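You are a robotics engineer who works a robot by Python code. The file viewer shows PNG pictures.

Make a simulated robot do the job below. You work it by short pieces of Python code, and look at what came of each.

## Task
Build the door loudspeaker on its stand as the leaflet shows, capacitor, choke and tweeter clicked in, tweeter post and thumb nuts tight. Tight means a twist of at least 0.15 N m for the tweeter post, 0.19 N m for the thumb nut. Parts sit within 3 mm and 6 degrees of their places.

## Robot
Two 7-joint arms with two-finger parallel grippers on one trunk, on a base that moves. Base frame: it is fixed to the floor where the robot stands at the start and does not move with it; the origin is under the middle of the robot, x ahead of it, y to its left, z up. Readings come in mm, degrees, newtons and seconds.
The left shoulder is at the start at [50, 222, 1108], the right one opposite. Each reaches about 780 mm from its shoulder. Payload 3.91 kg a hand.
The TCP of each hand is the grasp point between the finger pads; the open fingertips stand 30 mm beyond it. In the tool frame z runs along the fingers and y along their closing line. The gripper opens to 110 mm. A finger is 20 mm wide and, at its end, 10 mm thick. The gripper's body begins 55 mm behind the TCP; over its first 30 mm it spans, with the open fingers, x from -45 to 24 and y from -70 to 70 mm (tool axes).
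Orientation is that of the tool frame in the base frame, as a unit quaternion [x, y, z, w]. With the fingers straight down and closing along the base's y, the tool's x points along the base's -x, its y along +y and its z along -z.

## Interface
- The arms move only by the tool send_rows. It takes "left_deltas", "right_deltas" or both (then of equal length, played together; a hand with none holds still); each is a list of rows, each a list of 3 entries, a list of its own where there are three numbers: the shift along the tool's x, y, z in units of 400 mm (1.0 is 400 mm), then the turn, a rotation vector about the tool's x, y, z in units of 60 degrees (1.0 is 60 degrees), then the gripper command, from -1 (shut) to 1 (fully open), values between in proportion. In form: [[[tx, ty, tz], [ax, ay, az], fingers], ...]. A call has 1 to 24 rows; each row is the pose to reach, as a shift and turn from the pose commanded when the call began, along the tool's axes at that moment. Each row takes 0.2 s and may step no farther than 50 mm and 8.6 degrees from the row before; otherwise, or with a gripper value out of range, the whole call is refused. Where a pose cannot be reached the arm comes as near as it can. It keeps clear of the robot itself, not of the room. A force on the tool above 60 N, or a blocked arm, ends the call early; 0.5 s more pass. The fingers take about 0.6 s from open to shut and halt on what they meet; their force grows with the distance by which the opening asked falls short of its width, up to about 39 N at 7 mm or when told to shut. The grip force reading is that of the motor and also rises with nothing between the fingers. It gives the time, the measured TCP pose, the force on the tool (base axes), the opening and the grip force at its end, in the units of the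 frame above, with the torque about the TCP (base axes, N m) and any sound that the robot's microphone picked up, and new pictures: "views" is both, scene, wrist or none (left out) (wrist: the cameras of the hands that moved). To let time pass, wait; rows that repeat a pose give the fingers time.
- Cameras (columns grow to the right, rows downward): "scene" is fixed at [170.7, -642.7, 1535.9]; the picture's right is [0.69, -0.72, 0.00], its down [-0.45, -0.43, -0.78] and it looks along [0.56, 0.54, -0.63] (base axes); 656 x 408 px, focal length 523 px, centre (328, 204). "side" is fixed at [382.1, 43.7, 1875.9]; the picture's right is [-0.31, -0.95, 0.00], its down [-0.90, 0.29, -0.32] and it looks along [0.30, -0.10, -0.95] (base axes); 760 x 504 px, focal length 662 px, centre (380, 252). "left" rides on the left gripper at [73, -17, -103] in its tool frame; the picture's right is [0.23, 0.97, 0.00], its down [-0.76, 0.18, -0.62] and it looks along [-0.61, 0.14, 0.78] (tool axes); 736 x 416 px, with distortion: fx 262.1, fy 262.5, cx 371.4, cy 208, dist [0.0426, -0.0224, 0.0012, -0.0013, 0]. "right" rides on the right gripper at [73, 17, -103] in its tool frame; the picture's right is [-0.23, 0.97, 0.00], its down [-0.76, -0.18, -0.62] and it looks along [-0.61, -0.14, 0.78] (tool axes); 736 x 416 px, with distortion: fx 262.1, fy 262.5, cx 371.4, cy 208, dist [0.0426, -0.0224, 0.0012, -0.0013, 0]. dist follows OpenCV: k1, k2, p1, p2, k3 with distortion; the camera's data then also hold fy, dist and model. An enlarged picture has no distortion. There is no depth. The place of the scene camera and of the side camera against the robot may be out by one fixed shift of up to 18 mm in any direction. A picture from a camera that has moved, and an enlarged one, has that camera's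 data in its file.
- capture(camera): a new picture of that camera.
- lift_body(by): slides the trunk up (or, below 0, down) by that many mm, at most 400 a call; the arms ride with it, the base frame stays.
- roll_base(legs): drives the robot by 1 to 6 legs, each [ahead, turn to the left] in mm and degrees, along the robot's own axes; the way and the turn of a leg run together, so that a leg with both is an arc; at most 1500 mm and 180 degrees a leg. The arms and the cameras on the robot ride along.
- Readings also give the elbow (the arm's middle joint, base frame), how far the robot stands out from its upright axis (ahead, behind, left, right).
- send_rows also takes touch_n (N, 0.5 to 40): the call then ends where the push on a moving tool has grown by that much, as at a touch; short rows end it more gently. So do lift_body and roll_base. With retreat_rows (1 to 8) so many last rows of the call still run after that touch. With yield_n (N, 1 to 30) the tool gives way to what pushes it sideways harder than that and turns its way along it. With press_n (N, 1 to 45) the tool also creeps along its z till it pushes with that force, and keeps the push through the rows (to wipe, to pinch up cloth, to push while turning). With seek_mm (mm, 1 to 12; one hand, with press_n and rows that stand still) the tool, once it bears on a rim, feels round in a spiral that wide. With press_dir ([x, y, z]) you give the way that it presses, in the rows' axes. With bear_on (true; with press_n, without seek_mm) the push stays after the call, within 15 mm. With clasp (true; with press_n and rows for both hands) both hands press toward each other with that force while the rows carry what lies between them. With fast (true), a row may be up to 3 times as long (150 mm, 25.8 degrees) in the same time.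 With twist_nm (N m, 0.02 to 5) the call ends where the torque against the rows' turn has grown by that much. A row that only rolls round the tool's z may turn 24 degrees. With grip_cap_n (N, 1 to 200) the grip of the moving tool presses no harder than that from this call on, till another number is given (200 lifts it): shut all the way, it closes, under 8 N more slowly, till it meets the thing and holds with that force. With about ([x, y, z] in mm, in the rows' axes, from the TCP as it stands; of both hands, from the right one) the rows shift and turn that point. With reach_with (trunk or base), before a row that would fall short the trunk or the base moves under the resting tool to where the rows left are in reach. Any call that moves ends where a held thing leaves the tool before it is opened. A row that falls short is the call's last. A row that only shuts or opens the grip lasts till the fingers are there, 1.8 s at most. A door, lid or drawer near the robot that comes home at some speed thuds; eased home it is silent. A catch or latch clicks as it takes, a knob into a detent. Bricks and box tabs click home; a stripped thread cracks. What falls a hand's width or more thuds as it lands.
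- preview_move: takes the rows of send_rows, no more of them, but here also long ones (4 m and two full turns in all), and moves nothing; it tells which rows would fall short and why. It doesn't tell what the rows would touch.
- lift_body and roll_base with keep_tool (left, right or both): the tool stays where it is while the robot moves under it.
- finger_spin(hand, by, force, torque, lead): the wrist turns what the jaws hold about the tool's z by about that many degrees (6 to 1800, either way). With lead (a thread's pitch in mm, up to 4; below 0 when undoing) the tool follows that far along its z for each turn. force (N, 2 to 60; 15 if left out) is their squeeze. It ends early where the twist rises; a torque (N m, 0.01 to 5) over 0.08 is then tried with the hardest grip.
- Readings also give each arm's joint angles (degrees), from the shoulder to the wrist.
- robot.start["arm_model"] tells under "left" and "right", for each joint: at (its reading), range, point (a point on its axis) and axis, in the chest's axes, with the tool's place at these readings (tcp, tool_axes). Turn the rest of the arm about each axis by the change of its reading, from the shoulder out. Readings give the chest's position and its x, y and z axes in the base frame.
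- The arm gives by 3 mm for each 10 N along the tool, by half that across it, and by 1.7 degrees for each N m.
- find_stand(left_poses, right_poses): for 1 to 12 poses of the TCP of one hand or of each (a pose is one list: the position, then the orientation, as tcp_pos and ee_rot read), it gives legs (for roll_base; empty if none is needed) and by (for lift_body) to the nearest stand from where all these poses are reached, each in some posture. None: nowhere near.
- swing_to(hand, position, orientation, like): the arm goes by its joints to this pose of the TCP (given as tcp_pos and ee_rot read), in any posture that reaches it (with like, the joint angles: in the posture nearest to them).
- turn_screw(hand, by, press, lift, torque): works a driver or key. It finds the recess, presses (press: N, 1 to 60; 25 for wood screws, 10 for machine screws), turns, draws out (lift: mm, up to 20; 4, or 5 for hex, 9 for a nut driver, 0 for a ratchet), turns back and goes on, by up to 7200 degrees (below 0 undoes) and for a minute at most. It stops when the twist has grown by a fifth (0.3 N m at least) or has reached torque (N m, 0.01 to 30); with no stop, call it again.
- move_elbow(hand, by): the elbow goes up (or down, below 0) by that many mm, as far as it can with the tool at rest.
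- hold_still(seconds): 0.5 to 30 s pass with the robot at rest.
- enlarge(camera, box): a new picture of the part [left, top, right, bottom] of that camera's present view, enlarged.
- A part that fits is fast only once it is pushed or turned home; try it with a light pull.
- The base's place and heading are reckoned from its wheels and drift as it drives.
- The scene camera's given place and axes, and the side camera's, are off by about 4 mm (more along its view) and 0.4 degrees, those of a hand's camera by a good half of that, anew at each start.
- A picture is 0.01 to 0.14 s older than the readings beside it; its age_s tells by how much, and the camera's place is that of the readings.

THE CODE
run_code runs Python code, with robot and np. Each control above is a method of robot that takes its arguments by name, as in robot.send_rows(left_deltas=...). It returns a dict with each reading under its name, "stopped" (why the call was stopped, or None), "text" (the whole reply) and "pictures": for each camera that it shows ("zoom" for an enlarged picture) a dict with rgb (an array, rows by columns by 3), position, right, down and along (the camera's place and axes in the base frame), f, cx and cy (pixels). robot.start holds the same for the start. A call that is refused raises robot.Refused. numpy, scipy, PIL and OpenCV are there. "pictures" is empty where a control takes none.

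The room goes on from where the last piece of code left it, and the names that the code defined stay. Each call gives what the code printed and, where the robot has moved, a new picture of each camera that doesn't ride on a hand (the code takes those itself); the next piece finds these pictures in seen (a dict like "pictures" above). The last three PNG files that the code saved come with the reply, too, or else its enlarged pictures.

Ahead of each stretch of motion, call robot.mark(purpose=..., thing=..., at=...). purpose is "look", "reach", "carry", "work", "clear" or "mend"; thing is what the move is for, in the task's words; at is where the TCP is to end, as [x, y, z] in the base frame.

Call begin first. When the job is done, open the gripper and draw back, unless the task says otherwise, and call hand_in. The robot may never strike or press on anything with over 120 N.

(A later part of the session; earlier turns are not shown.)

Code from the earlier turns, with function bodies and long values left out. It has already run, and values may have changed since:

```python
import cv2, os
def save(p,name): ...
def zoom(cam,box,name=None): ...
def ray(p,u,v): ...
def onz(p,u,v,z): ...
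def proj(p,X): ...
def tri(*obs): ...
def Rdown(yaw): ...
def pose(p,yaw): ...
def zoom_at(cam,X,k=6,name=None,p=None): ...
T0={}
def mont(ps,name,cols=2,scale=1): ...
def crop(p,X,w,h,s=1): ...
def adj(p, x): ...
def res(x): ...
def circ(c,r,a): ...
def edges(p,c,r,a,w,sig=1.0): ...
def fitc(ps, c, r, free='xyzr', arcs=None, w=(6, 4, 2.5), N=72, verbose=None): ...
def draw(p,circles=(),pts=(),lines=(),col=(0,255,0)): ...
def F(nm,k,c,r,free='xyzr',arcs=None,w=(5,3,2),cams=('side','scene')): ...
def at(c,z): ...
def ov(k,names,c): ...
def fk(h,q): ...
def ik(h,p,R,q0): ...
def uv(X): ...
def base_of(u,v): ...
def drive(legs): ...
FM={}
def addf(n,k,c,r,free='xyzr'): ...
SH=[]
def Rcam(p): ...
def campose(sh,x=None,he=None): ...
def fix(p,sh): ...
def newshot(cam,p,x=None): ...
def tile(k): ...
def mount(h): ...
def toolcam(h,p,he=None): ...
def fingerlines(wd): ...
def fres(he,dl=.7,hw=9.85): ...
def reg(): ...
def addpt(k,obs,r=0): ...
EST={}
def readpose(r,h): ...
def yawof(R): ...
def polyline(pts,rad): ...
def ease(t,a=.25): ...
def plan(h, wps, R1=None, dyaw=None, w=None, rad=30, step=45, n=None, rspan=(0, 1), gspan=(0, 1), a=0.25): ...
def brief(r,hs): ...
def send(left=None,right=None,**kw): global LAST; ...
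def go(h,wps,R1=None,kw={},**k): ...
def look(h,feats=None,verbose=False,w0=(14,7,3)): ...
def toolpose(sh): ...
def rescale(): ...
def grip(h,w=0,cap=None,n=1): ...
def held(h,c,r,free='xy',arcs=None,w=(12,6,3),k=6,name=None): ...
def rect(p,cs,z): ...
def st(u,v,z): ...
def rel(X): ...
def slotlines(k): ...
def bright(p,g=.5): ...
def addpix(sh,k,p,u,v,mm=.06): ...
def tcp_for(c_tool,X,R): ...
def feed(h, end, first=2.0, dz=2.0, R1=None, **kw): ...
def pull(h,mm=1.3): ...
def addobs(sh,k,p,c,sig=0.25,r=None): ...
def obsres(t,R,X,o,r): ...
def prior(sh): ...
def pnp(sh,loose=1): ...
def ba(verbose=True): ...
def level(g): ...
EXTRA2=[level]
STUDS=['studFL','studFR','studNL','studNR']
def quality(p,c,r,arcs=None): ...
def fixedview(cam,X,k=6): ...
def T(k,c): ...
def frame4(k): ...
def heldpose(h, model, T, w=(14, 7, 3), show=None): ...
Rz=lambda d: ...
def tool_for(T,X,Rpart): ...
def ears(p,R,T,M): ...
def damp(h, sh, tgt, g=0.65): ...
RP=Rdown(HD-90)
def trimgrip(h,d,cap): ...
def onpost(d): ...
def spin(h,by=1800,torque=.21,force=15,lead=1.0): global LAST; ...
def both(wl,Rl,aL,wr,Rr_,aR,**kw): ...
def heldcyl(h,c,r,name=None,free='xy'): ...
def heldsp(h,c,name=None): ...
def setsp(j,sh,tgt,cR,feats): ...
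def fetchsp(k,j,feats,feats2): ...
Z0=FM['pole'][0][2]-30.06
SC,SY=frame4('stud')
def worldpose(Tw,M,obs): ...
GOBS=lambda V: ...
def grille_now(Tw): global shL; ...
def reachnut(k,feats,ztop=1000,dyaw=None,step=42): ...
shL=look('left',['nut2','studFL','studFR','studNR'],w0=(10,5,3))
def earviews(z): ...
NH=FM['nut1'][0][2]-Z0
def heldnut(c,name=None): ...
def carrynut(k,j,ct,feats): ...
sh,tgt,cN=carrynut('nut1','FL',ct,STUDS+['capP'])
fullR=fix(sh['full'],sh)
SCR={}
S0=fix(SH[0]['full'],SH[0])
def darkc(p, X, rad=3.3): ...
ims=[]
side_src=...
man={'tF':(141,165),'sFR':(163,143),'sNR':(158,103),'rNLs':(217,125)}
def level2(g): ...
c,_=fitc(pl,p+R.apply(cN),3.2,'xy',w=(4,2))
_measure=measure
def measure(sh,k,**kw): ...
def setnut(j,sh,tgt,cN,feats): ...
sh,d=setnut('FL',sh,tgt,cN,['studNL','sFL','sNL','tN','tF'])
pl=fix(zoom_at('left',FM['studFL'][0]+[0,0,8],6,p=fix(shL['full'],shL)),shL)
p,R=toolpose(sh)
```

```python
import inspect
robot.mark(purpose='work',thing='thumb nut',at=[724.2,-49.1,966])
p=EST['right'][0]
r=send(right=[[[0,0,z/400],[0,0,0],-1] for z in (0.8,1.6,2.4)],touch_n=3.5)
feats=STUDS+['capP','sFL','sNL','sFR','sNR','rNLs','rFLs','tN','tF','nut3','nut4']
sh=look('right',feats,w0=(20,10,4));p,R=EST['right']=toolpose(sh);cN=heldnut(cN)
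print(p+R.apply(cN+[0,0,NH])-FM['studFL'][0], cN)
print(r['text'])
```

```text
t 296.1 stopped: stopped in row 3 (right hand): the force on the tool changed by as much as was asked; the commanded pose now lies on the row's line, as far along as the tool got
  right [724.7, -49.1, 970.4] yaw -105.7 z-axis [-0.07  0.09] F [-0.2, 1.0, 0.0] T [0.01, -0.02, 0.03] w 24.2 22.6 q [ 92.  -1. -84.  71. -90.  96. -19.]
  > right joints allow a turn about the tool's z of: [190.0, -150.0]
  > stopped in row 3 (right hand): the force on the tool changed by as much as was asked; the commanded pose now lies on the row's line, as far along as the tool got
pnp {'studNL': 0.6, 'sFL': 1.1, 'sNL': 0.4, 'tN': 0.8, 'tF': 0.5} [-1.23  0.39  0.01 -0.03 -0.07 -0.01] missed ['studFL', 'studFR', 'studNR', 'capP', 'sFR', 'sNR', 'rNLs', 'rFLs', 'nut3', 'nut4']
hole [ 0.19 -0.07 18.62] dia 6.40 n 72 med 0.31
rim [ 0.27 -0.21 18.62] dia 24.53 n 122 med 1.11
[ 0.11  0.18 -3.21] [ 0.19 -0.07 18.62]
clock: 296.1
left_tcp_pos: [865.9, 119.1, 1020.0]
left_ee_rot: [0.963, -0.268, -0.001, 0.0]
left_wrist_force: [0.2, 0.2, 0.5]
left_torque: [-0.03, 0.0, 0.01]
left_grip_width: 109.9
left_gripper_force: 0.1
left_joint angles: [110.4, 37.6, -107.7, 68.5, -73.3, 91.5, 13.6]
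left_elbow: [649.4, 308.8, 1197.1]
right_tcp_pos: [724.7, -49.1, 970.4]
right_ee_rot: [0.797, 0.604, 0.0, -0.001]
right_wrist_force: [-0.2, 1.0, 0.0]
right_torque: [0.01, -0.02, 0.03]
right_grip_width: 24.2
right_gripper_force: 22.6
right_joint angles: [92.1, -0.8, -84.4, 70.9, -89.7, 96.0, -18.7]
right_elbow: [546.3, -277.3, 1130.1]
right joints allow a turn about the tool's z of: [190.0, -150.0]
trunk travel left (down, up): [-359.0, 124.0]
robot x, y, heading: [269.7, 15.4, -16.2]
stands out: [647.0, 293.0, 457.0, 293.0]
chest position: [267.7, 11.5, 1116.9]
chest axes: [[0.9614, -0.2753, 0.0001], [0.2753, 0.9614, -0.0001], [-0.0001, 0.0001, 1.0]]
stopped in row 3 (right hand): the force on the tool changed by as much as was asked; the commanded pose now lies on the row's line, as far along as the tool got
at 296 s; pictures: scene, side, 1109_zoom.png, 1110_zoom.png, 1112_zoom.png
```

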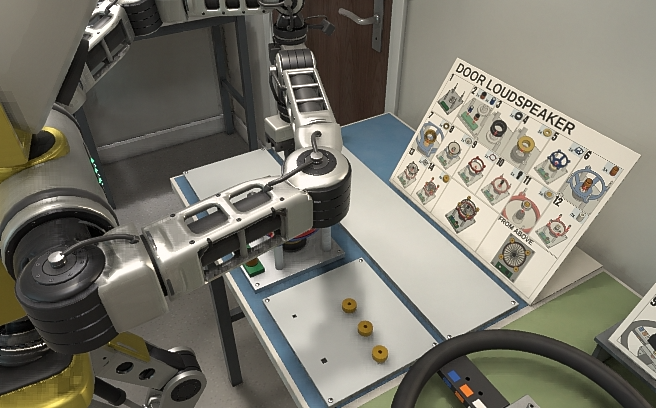

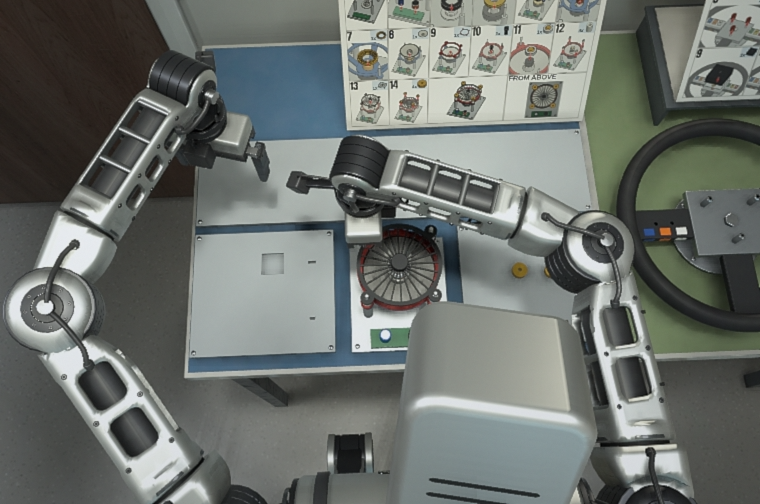

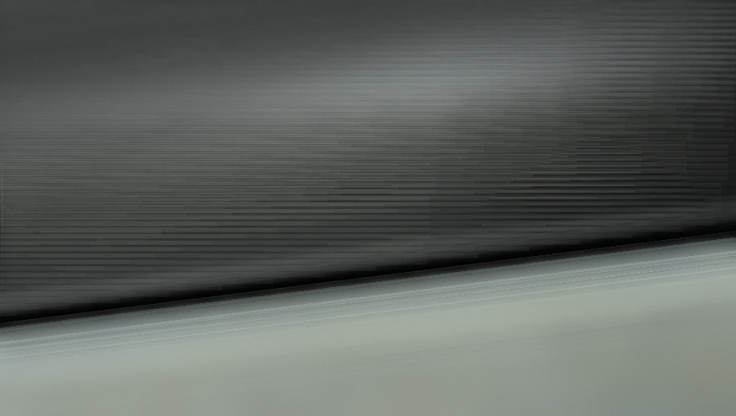

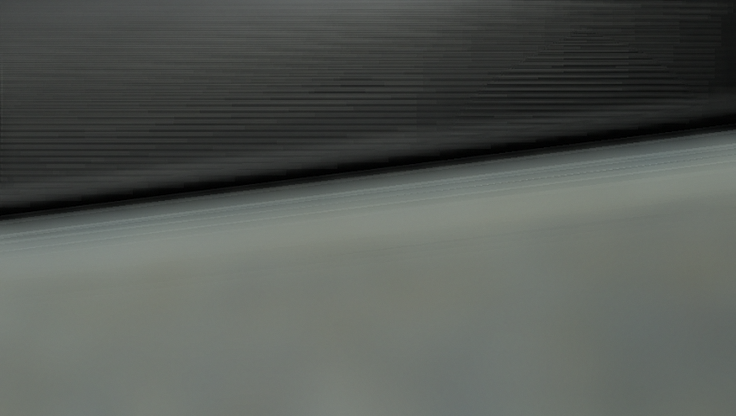

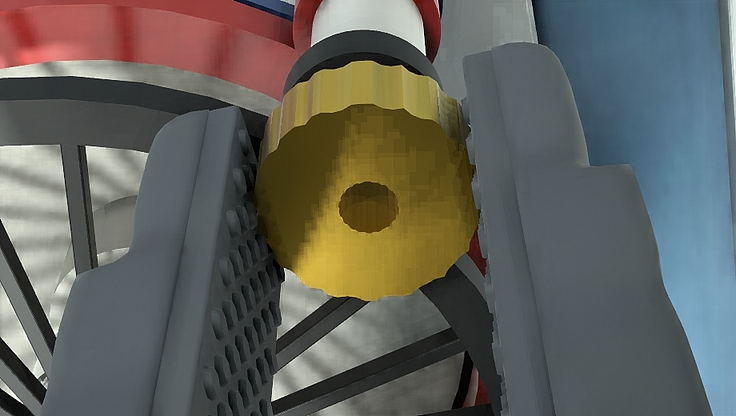

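```python
r=spin('right',1800,.26)
print(r['text'][-900:])
```

```text
t 362.2 stopped: None
  right [723.8, -49.0, 966.0] yaw 83.7 z-axis [0.6  0.54] F [1.1, -0.7, -0.5] T [-0.02, -0.02, 0.0] w 38.2 0.2 q [ 96.   0. -91.  72. -84.  90. 152.]
  > fingers rolled: 1250.0
  > strokes: 8
ot: [0.963, -0.268, -0.001, 0.0]
left_wrist_force: [0.1, 0.2, 0.1]
left_mean force: [0.29, -0.1, 0.16]
left_torque: [-0.03, -0.01, 0.0]
left_grip_width: 109.9
left_gripper_force: 0.1
left_joint angles: [110.4, 37.6, -107.7, 68.5, -73.3, 91.5, 13.6]
left_elbow: [649.4, 308.8, 1197.1]
right_tcp_pos: [723.8, -49.0, 966.0]
right_ee_rot: [-0.667, 0.745, 0.0, 0.007]
right_wrist_force: [1.1, -0.7, -0.5]
right_mean force: [0.32, -0.06, -0.13]
right_torque: [-0.02, -0.02, 0.0]
right_grip_width: 38.2
right_gripper_force: 0.2
right_joint angles: [96.3, 0.0, -90.9, 72.0, -83.9, 90.3, 152.3]
right_elbow: [544.6, -275.3, 1147.5]
trunk travel left (down, up): [-359.0, 124.0]
robot x, y, heading: [269.7, 15.4, -16.2]
stands out: [647.0, 293.0, 457.0, 293.0]
chest position: [267.8, 11.5, 1117.0]
chest axes: [[0.9614, -0.2753, 0.0], [0.2753, 0.9614, 0.0], [0.0, 0.0, 1.0]]
fingers rolled: 1250.0
strokes: 8
at 362 s; pictures: scene, side
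```

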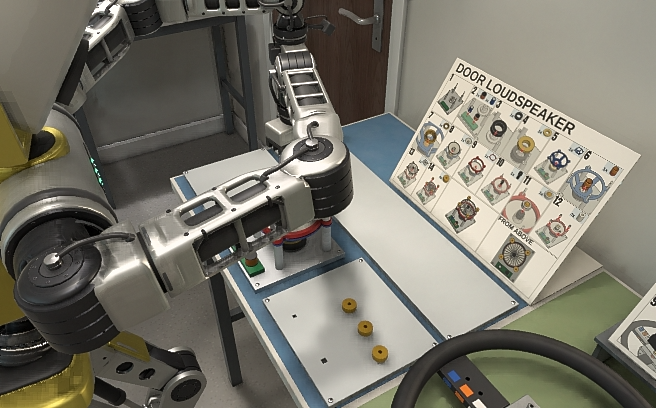

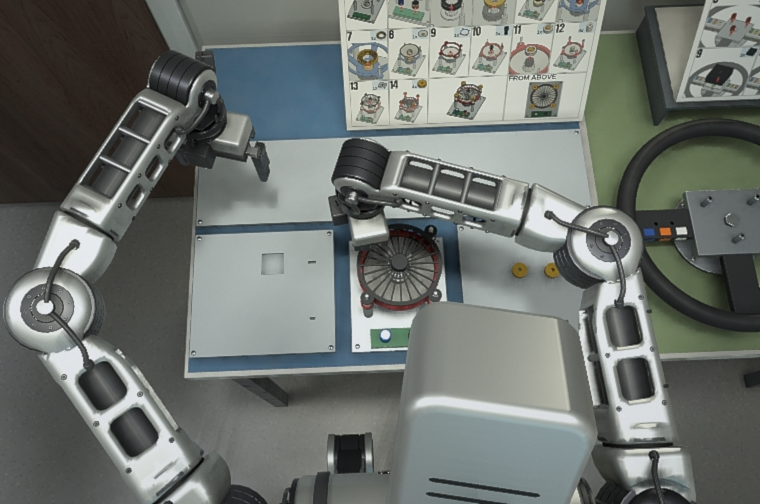

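```python
sh=look('right',['tN','tF','sFL','sNL','studNL','studFR'],w0=(20,10,4))
p,R=toolpose(sh);print(p)
c=R.inv().apply(FM['studFL'][0]+[0,0,7.5]-p);print(c)
cN=heldnut(c,'a.png');print(p+R.apply(cN+[0,0,NH])-FM['studFL'][0])
pl=robot.capture(camera='left')['pictures']['left']
z=zoom_at('left',FM['studFL'][0],6,p=pl);save(z,'b.png')
```

```text
pnp {'tF': 0.2, 'sNL': 1.5, 'studNL': 0.6} [-1.13  0.4   0.78 -0.05 -0.15 -0.03] missed ['tN', 'sFL', 'studFR']
[723.68 -48.7  966.67]
[ 0.51 -0.19 18.89]
hole [ 0.59 -0.12 18.89] dia 6.40 n 72 med 0.26
rim [ 0.71 -0.24 18.89] dia 24.44 n 121 med 0.94
[ 0.09  0.04 -6.58]
at 362 s; pictures: a.png, b.png
```

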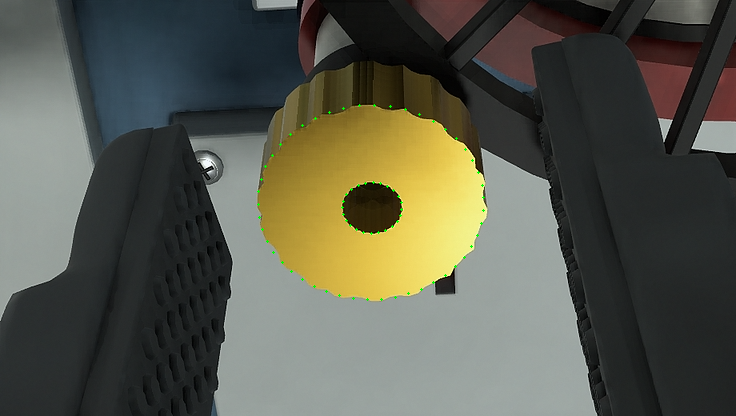

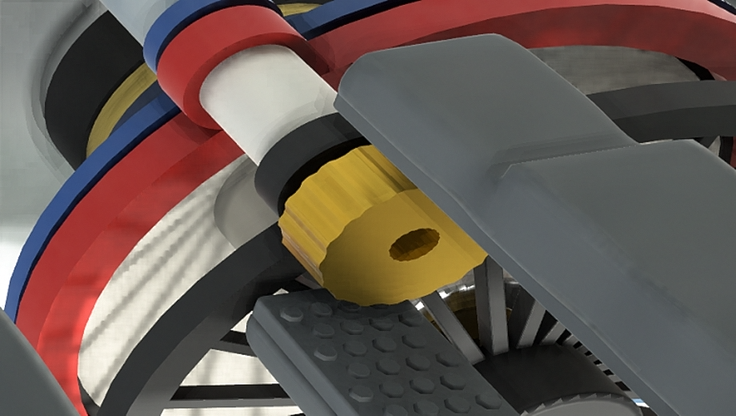

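```python
r=spin('right',720,.26)
print(r['text'][-400:])
```

```text
t 396.4 stopped: the twist at the wrist rose to the torque asked for
  right [724.6, -48.6, 966.1] yaw 139.4 z-axis [0.29 0.14] F [-0.7, 0.3, -0.7] T [0.01, 0.0, 0.0] w 38.3 0.0 q [ 96.  -0. -90.  71. -85.  92.  96.]
  > fingers rolled: 300.0
  > strokes: 4
  > stopped: the twist at the wrist rose to the torque asked for
 71.3, -84.9, 91.5, 96.4]
right_elbow: [545.9, -275.0, 1146.4]
trunk travel left (down, up): [-359.0, 124.0]
robot x, y, heading: [269.7, 15.4, -16.2]
stands out: [647.0, 293.0, 457.0, 293.0]
chest position: [267.8, 11.5, 1117.0]
chest axes: [[0.9614, -0.2753, 0.0], [0.2753, 0.9614, 0.0], [0.0, 0.0, 1.0]]
fingers rolled: 300.0
strokes: 4
stopped: the twist at the wrist rose to the torque asked for
at 396 s; pictures: scene, side
```

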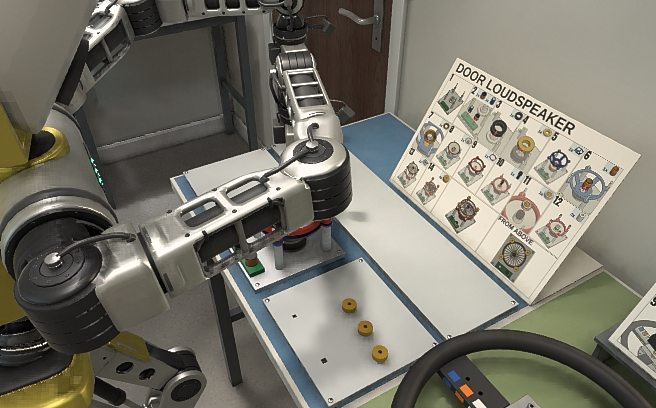

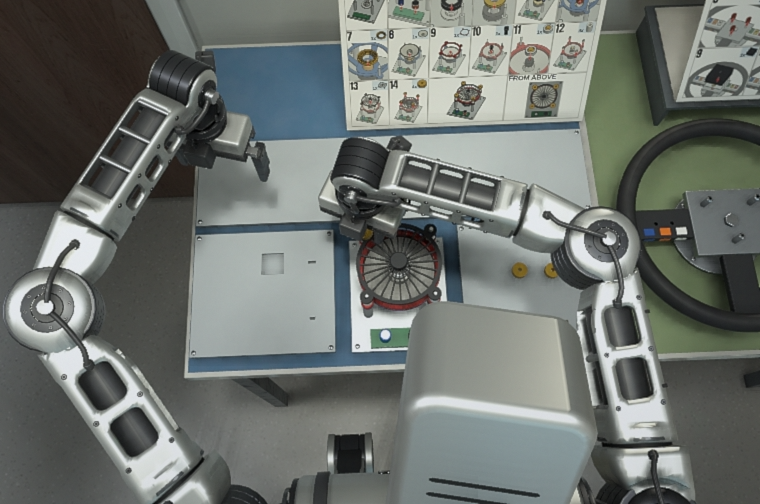

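```python
sh=look('right',['tN','tF','sFL','sNL','sNR','sFR','studNL','studFR','studNR','capP'],w0=(20,10,4))
p,R=toolpose(sh);print(p)
c=R.inv().apply(FM['studFL'][0]+[0,0,7.08]-p);print(c)
cN=heldnut(c);print(p+R.apply(cN+[0,0,NH])-FM['studFL'][0])
save(sh['full'],'a.png')
pl=robot.capture(camera='left')['pictures']['left']
z=zoom_at('left',at(SC,Z0+95),2.5,p=pl);save(z,'b.png')
z=robot.enlarge(camera='side',box=[330,210,470,320])['pictures']['zoom'];save(z,'c.png')
```

```text
pnp {'tF': 0.6, 'sFL': 0.5, 'studFR': 0.4, 'studNR': 0.8} [-0.94 -0.    0.15 -0.01 -0.02  0.04] missed ['tN', 'sNL', 'sNR', 'sFR', 'studNL', 'capP']
[724.4  -49.5  965.81]
[-0.61 -0.02 18.46]
hole [-0.02  0.03 18.46] dia 6.40 n 72 med 0.25
rim [ 0.08 -0.11 18.46] dia 24.43 n 122 med 0.85
[ 0.48 -0.4  -6.99]
at 396 s; pictures: a.png, b.png, c.png
```

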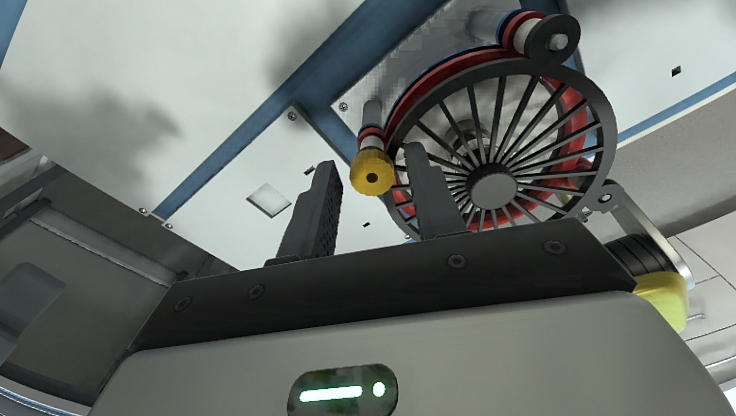

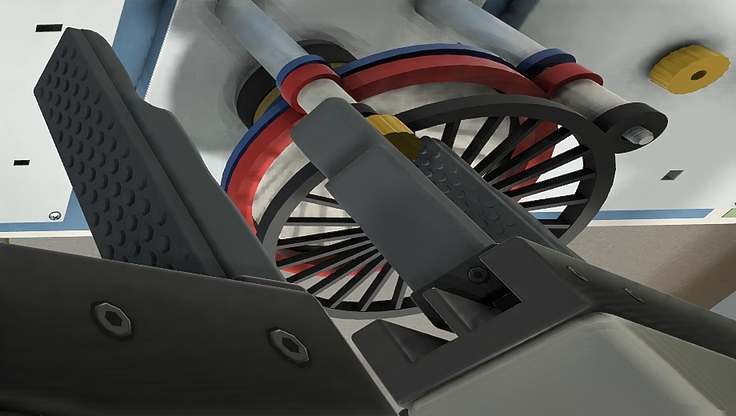

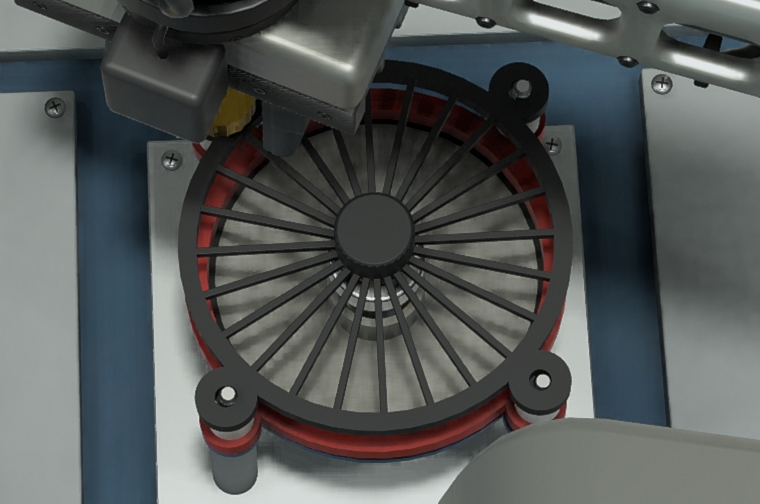

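```python
V=earviews(Z0+102)
for j in ('FR','NR','NL'):
    V['right'+j]=fix(zoom_at('right',at(FM['stud'+j][0],Z0+102),6,p=fix(sh['full'],sh)),sh)
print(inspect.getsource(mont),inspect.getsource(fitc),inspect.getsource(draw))
ims=[draw(V[k],[(at(FM['stud'+k[-2:]][0],Z0+102),12),(FM['stud'+k[-2:]][0],2.5)]) for k in('rightFR','rightNR','leftFR','leftNR')]
for i,im in enumerate(ims[:3]):save(im,'abc'[i]+'.png')
```

```text
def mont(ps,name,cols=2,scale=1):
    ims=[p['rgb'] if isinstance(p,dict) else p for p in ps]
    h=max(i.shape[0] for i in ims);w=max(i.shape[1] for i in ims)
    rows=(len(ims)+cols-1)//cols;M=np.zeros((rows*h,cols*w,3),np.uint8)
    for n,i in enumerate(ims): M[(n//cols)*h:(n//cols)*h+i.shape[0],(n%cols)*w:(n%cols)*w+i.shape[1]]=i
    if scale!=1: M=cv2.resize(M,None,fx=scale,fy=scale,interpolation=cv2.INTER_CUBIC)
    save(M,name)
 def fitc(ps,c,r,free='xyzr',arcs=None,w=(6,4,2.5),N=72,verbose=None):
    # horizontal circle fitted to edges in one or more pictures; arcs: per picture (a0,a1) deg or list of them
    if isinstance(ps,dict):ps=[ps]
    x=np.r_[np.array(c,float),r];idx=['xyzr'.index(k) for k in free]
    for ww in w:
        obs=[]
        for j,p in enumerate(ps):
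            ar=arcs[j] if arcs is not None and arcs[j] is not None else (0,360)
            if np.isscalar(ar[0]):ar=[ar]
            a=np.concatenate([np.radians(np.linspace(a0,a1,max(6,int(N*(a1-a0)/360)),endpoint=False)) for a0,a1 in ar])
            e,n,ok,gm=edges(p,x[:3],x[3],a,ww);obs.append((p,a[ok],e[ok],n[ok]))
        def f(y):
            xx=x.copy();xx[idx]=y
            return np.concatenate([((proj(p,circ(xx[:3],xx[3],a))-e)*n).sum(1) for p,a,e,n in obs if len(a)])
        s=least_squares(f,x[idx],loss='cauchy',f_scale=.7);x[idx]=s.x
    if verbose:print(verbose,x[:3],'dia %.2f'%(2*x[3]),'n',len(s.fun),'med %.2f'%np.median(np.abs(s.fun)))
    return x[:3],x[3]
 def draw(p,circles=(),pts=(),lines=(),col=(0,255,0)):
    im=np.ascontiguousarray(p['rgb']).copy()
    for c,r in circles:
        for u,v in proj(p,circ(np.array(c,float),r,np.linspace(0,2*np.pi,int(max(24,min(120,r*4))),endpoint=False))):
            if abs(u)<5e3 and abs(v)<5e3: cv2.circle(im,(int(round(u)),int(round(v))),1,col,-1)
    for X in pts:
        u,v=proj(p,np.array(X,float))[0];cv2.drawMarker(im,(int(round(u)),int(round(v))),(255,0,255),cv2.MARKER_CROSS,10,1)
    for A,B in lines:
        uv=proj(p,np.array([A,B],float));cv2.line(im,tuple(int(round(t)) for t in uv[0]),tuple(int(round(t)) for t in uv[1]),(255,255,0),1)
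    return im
at 396 s; pictures: a.png, b.png, c.png
```

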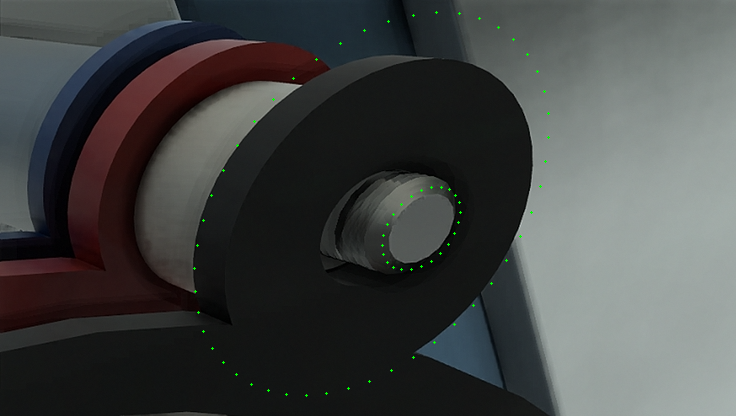

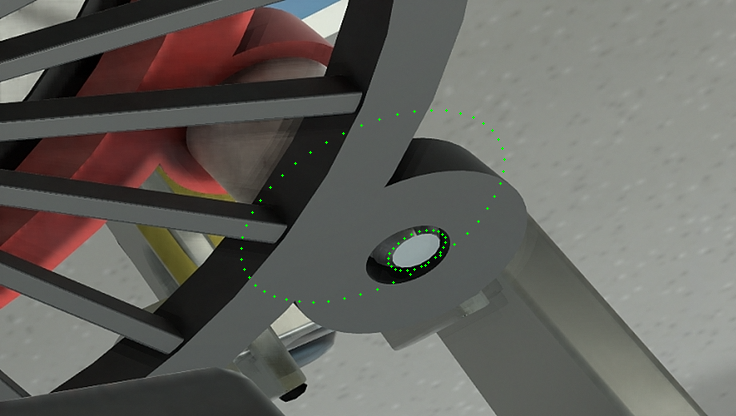

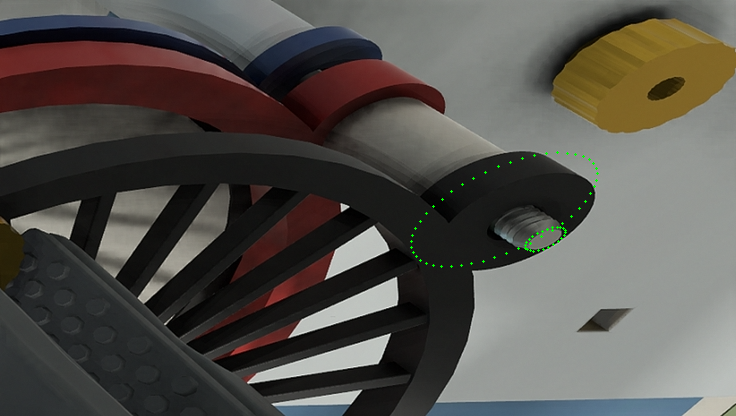

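```python
V['scene']=fixedview('scene',at(SC,Z0+80))
save(V['scene'],'a.png')
z=robot.enlarge(camera='side',box=[345,72,445,130])['pictures']['zoom'];save(z,'b.png')
for j,z0 in(('FR',104.5),('NR',108.5)):
    c=at(FM['stud'+j][0],Z0+z0)
    for it in range(1):
        c1,r1=fitc([V['right'+j],V['side']],c,10,'xyzr',w=(14,8,4,2.5),verbose=j)
        print(j,c1-at(FM['stud'+j][0],Z0),r1)
mont([V['leftFL'],V['leftFR'],V['leftNR'],V['rightNL']],'c.png')
```

```text
FR [ 696.54 -144.29  935.69] dia 20.66 n 100 med 0.67
FR [ -0.04   0.91 104.43] 10.330963832685676
NR [ 600.85 -116.96  940.48] dia 20.08 n 88 med 0.44
NR [  0.42   0.81 109.21] 10.03904680879693
at 396 s; pictures: a.png, b.png, c.png
```

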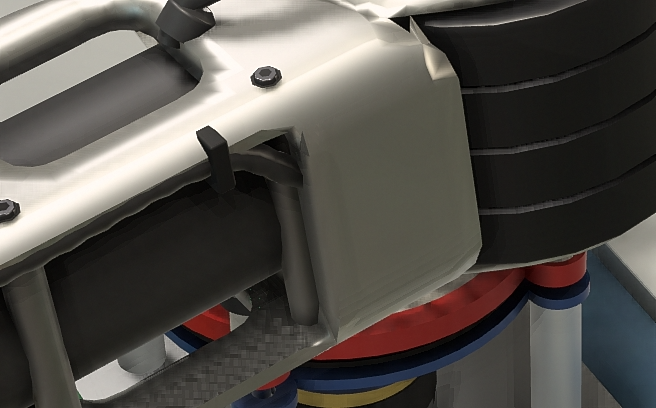

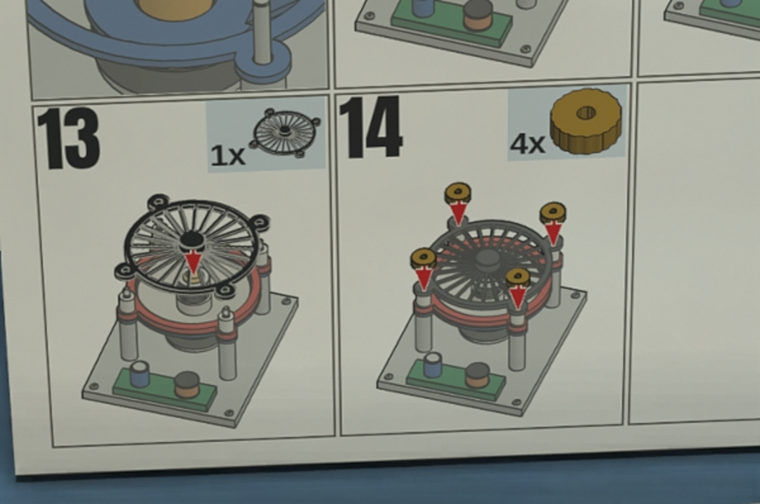

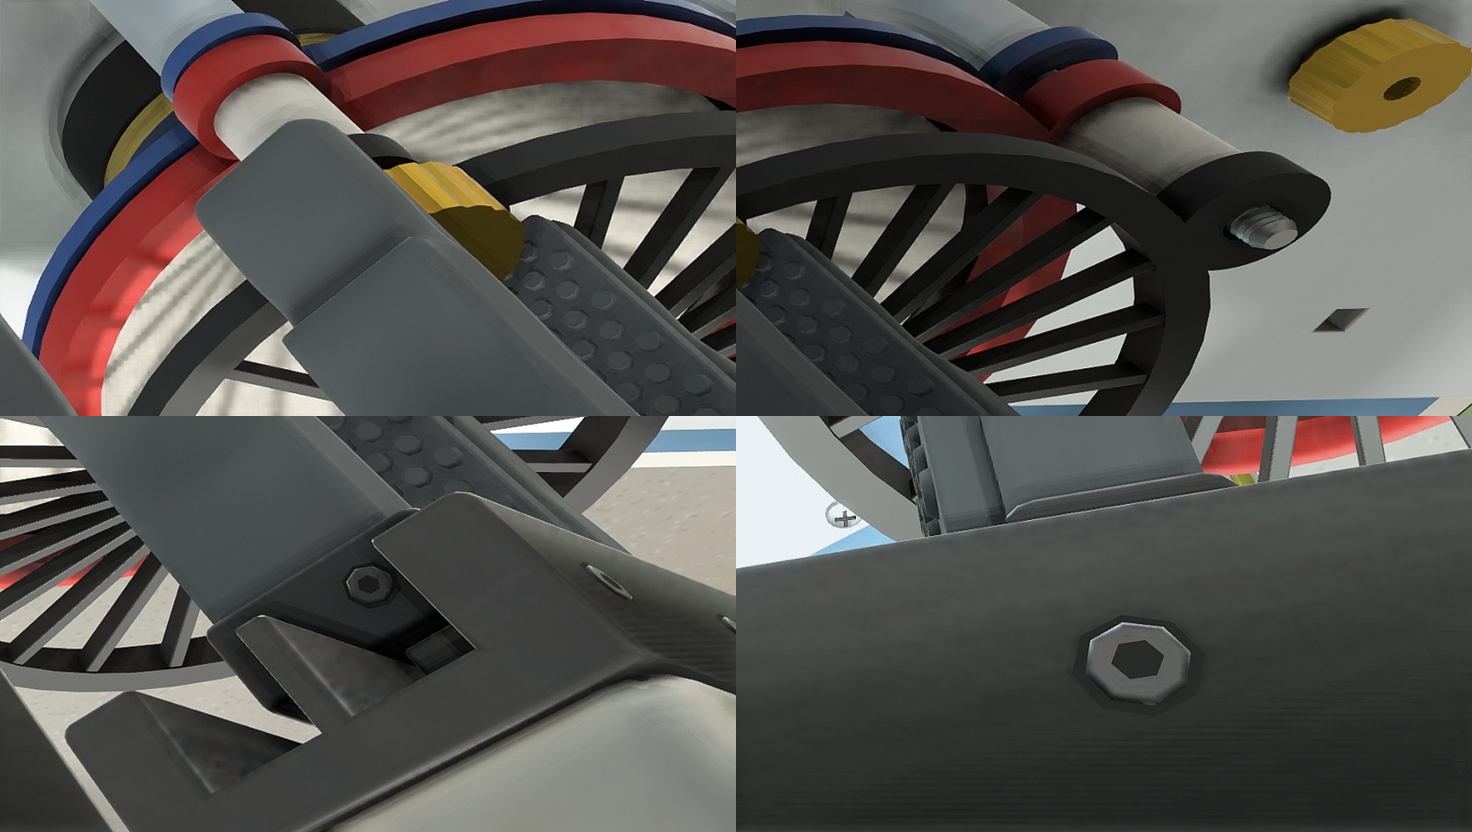

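```python
robot.mark(purpose='mend',thing='thumb nut',at=[724.5,-49,966.5])
EST['right']=toolpose(sh)
g=-1
angs=[0,0,5,14,28,46,68,90,112,134,154,170]
rows=[[[0,0,-a/360/400],[0,0,-a/60],-1] for a in angs]
print(robot.preview_move(right_deltas=rows)['text'][:300])
r=send(right=rows,grip_cap_n=35)
def stackz(sh,js=('FR','NR','NL'),z0=None):
    S=fixedview('side',at(SC,Z0+102));out={}
    return S
sh=look('right',['tN','tF','sFL','sNL','sNR','sFR','studNL','studFR','studNR','capP'],w0=(20,10,4))
V=earviews(Z0+102)
save(sh['full'],'a.png');mont([V['leftFL'],V['leftFR'],V['leftNR'],V['side']],'c.png')
```

```text
every row is in reach
t 399.6 stopped: None
  right [723.9, -47.7, 965.7] yaw -50.7 z-axis [-0.01  0.26] F [-3.3, 2.4, 0.2] T [0.13, 0.12, -0.03] w 23.1 32.7 q [ 94.  -0. -87.  71. -87.  94. -74.]
  > right joints allow a turn about the tool's z of: [240.0, -90.0]
pnp {'sFL': 0.7, 'studNL': 0.7, 'studNR': 0.7} [ 0.27 -0.55  0.52 -0.    0.01 -0.15] missed ['tN', 'tF', 'sNL', 'sNR', 'sFR', 'studFR', 'capP']
at 400 s; pictures: scene, side, a.png, c.png
```

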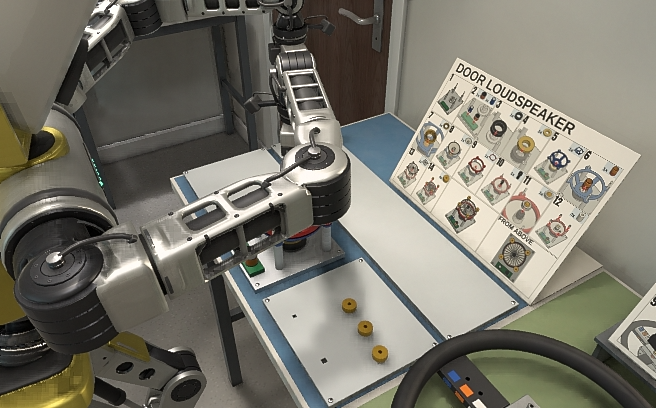

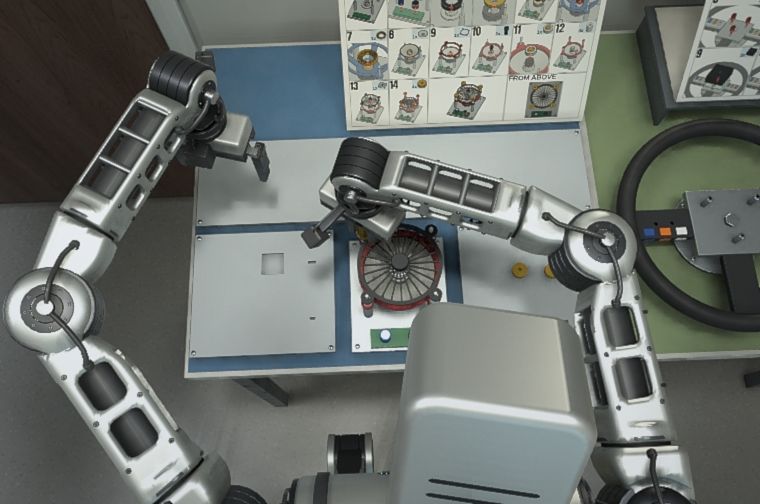

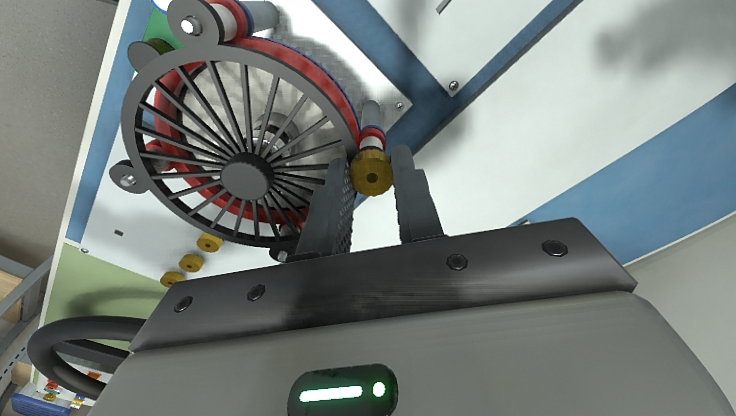

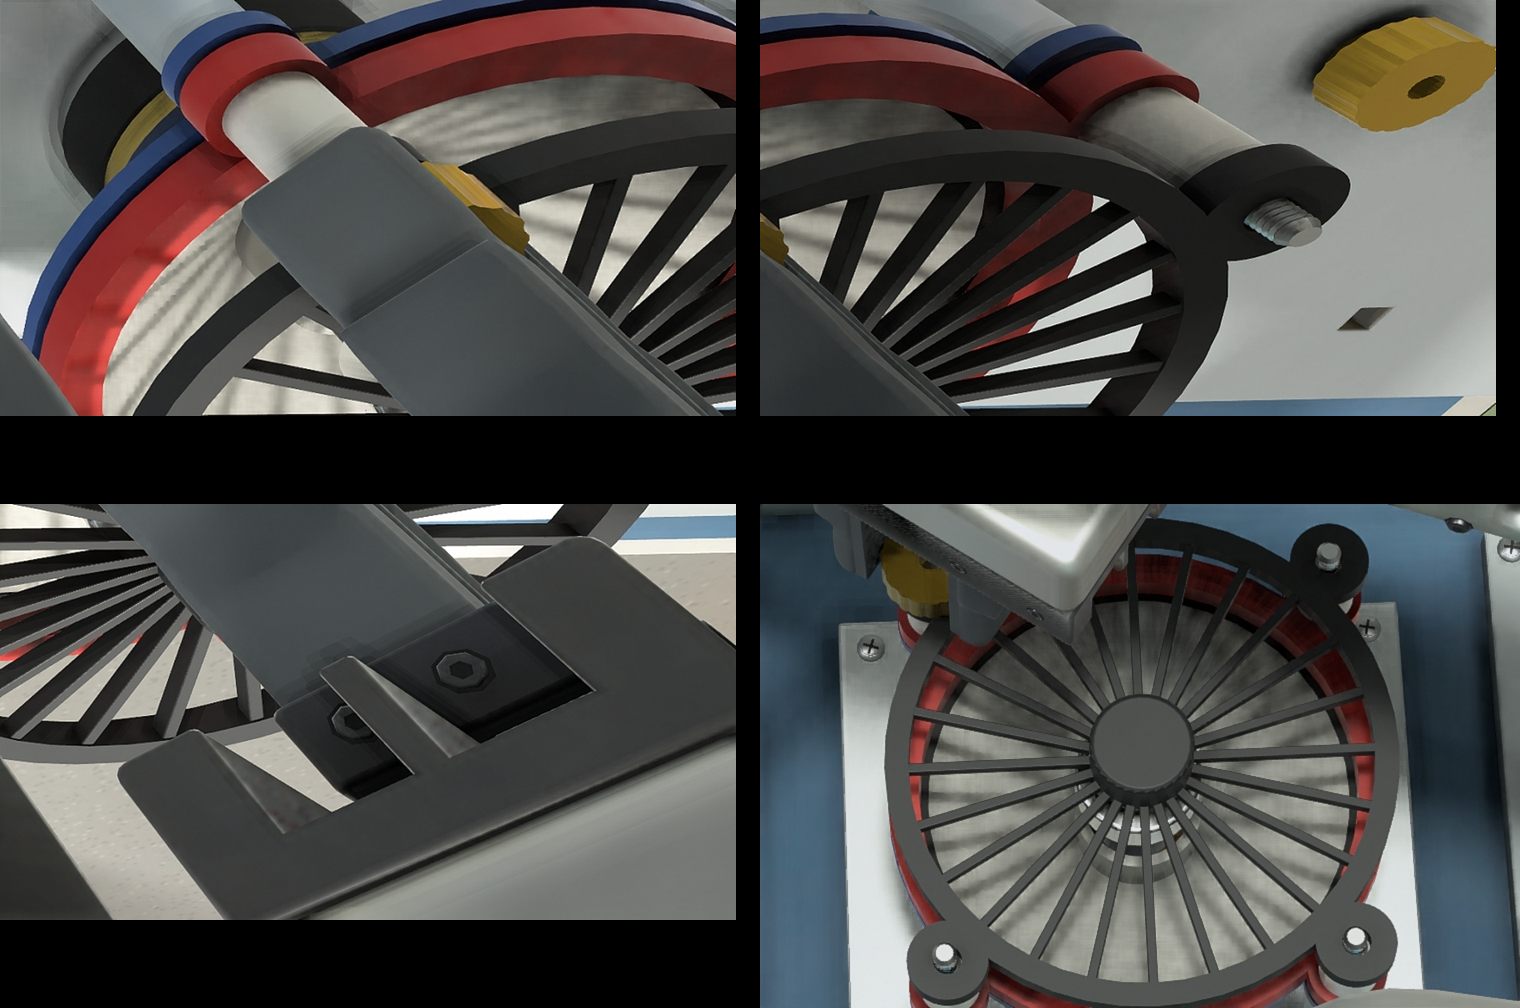

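```python
def ears(sh,js,z0=102.3,show=True,h='right'):
    S=fixedview('side',at(SC,Z0+102));ims=[];out={}
    for j in js:
        P=fix(zoom_at(h,at(FM['stud'+j][0],Z0+z0),6,p=fix(sh['full'],sh)),sh)
        c1,r1=fitc([P,S],at(FM['stud'+j][0],Z0+z0),10,'xyz',w=(14,8,4,2.5),verbose=j)
        out[j]=c1-at(FM['stud'+j][0],Z0);print(j,out[j]);ims.append(draw(P,[(c1,10),(FM['stud'+j][0],2.2)]))
    if show:mont(ims,'a.png')
    return out
o=ears(sh,('NL','NR','FR'),103)
```

```text
NL [627.38 -22.   934.63] dia 20.00 n 97 med 0.47
NL [ -0.49  -0.38 103.36]
NR [ 600.12 -118.16  936.2 ] dia 20.00 n 109 med 0.28
NR [ -0.32  -0.39 104.93]
FR [ 696.23 -145.52  934.37] dia 20.00 n 93 med 0.44
FR [ -0.34  -0.31 103.1 ]
at 400 s; pictures: a.png
```

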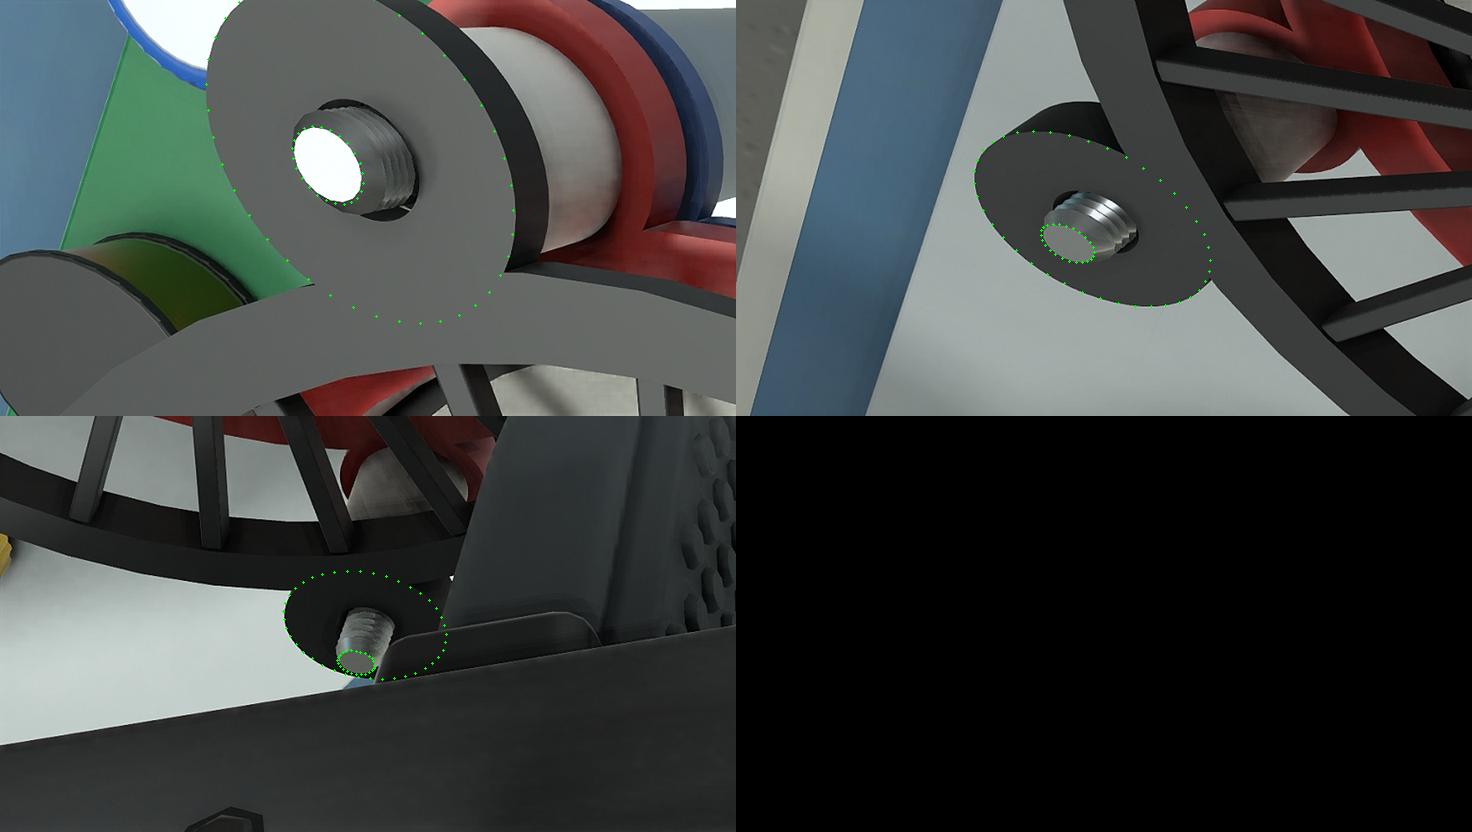

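```python
angs=[14,34,54,72,85]
rows=[[[0,0,-a/360/400],[0,0,-a/60],-1] for a in angs]
print(robot.preview_move(right_deltas=rows)['text'][:300])
r=send(right=rows)
sh=look('right',['tN','tF','sFL','sNL','sNR','sFR','studNL','studFR','studNR','capP'],w0=(20,10,4))
save(sh['full'],'b.png')
V=earviews(Z0+102)
for j in('FR','NR'):
    c1,r1=fitc([V['left'+j],V['side']],at(FM['stud'+j][0],Z0+102.5),10,'xyz',w=(8,4,2.5),verbose=j);print(c1-at(FM['stud'+j][0],Z0))
c1,r1=fitc([V['side']],at(FM['studNR'][0],Z0+102.5),10,'xy',w=(8,4,2.5),verbose='NR');print(c1-at(FM['studNR'][0],Z0))
mont([V['leftFL'],V['leftFR'],V['leftNR'],V['side']],'c.png')
```

```text
every row is in reach
t 401.0 stopped: None
  right [724.3, -48.9, 966.9] yaw 34.7 z-axis [-0.03  0.11] F [-4.5, -0.1, -0.4] T [0.03, -0.01, -0.01] w 23.1 33.2 q [  93.   -1.  -87.   71.  -88.   94. -159.]
  > right joints allow a turn about the tool's z of: [330.0, -10.0]
FR [ 696.13 -145.81  933.05] dia 20.00 n 103 med 0.26
[ -0.44  -0.61 101.78]
NR [ 599.94 -118.33  933.12] dia 20.00 n 100 med 0.29
[ -0.5   -0.56 101.85]
NR [ 599.76 -118.17  933.77] dia 20.00 n 54 med 0.15
[ -0.67  -0.41 102.5 ]
at 401 s; pictures: scene, side, b.png, c.png
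```

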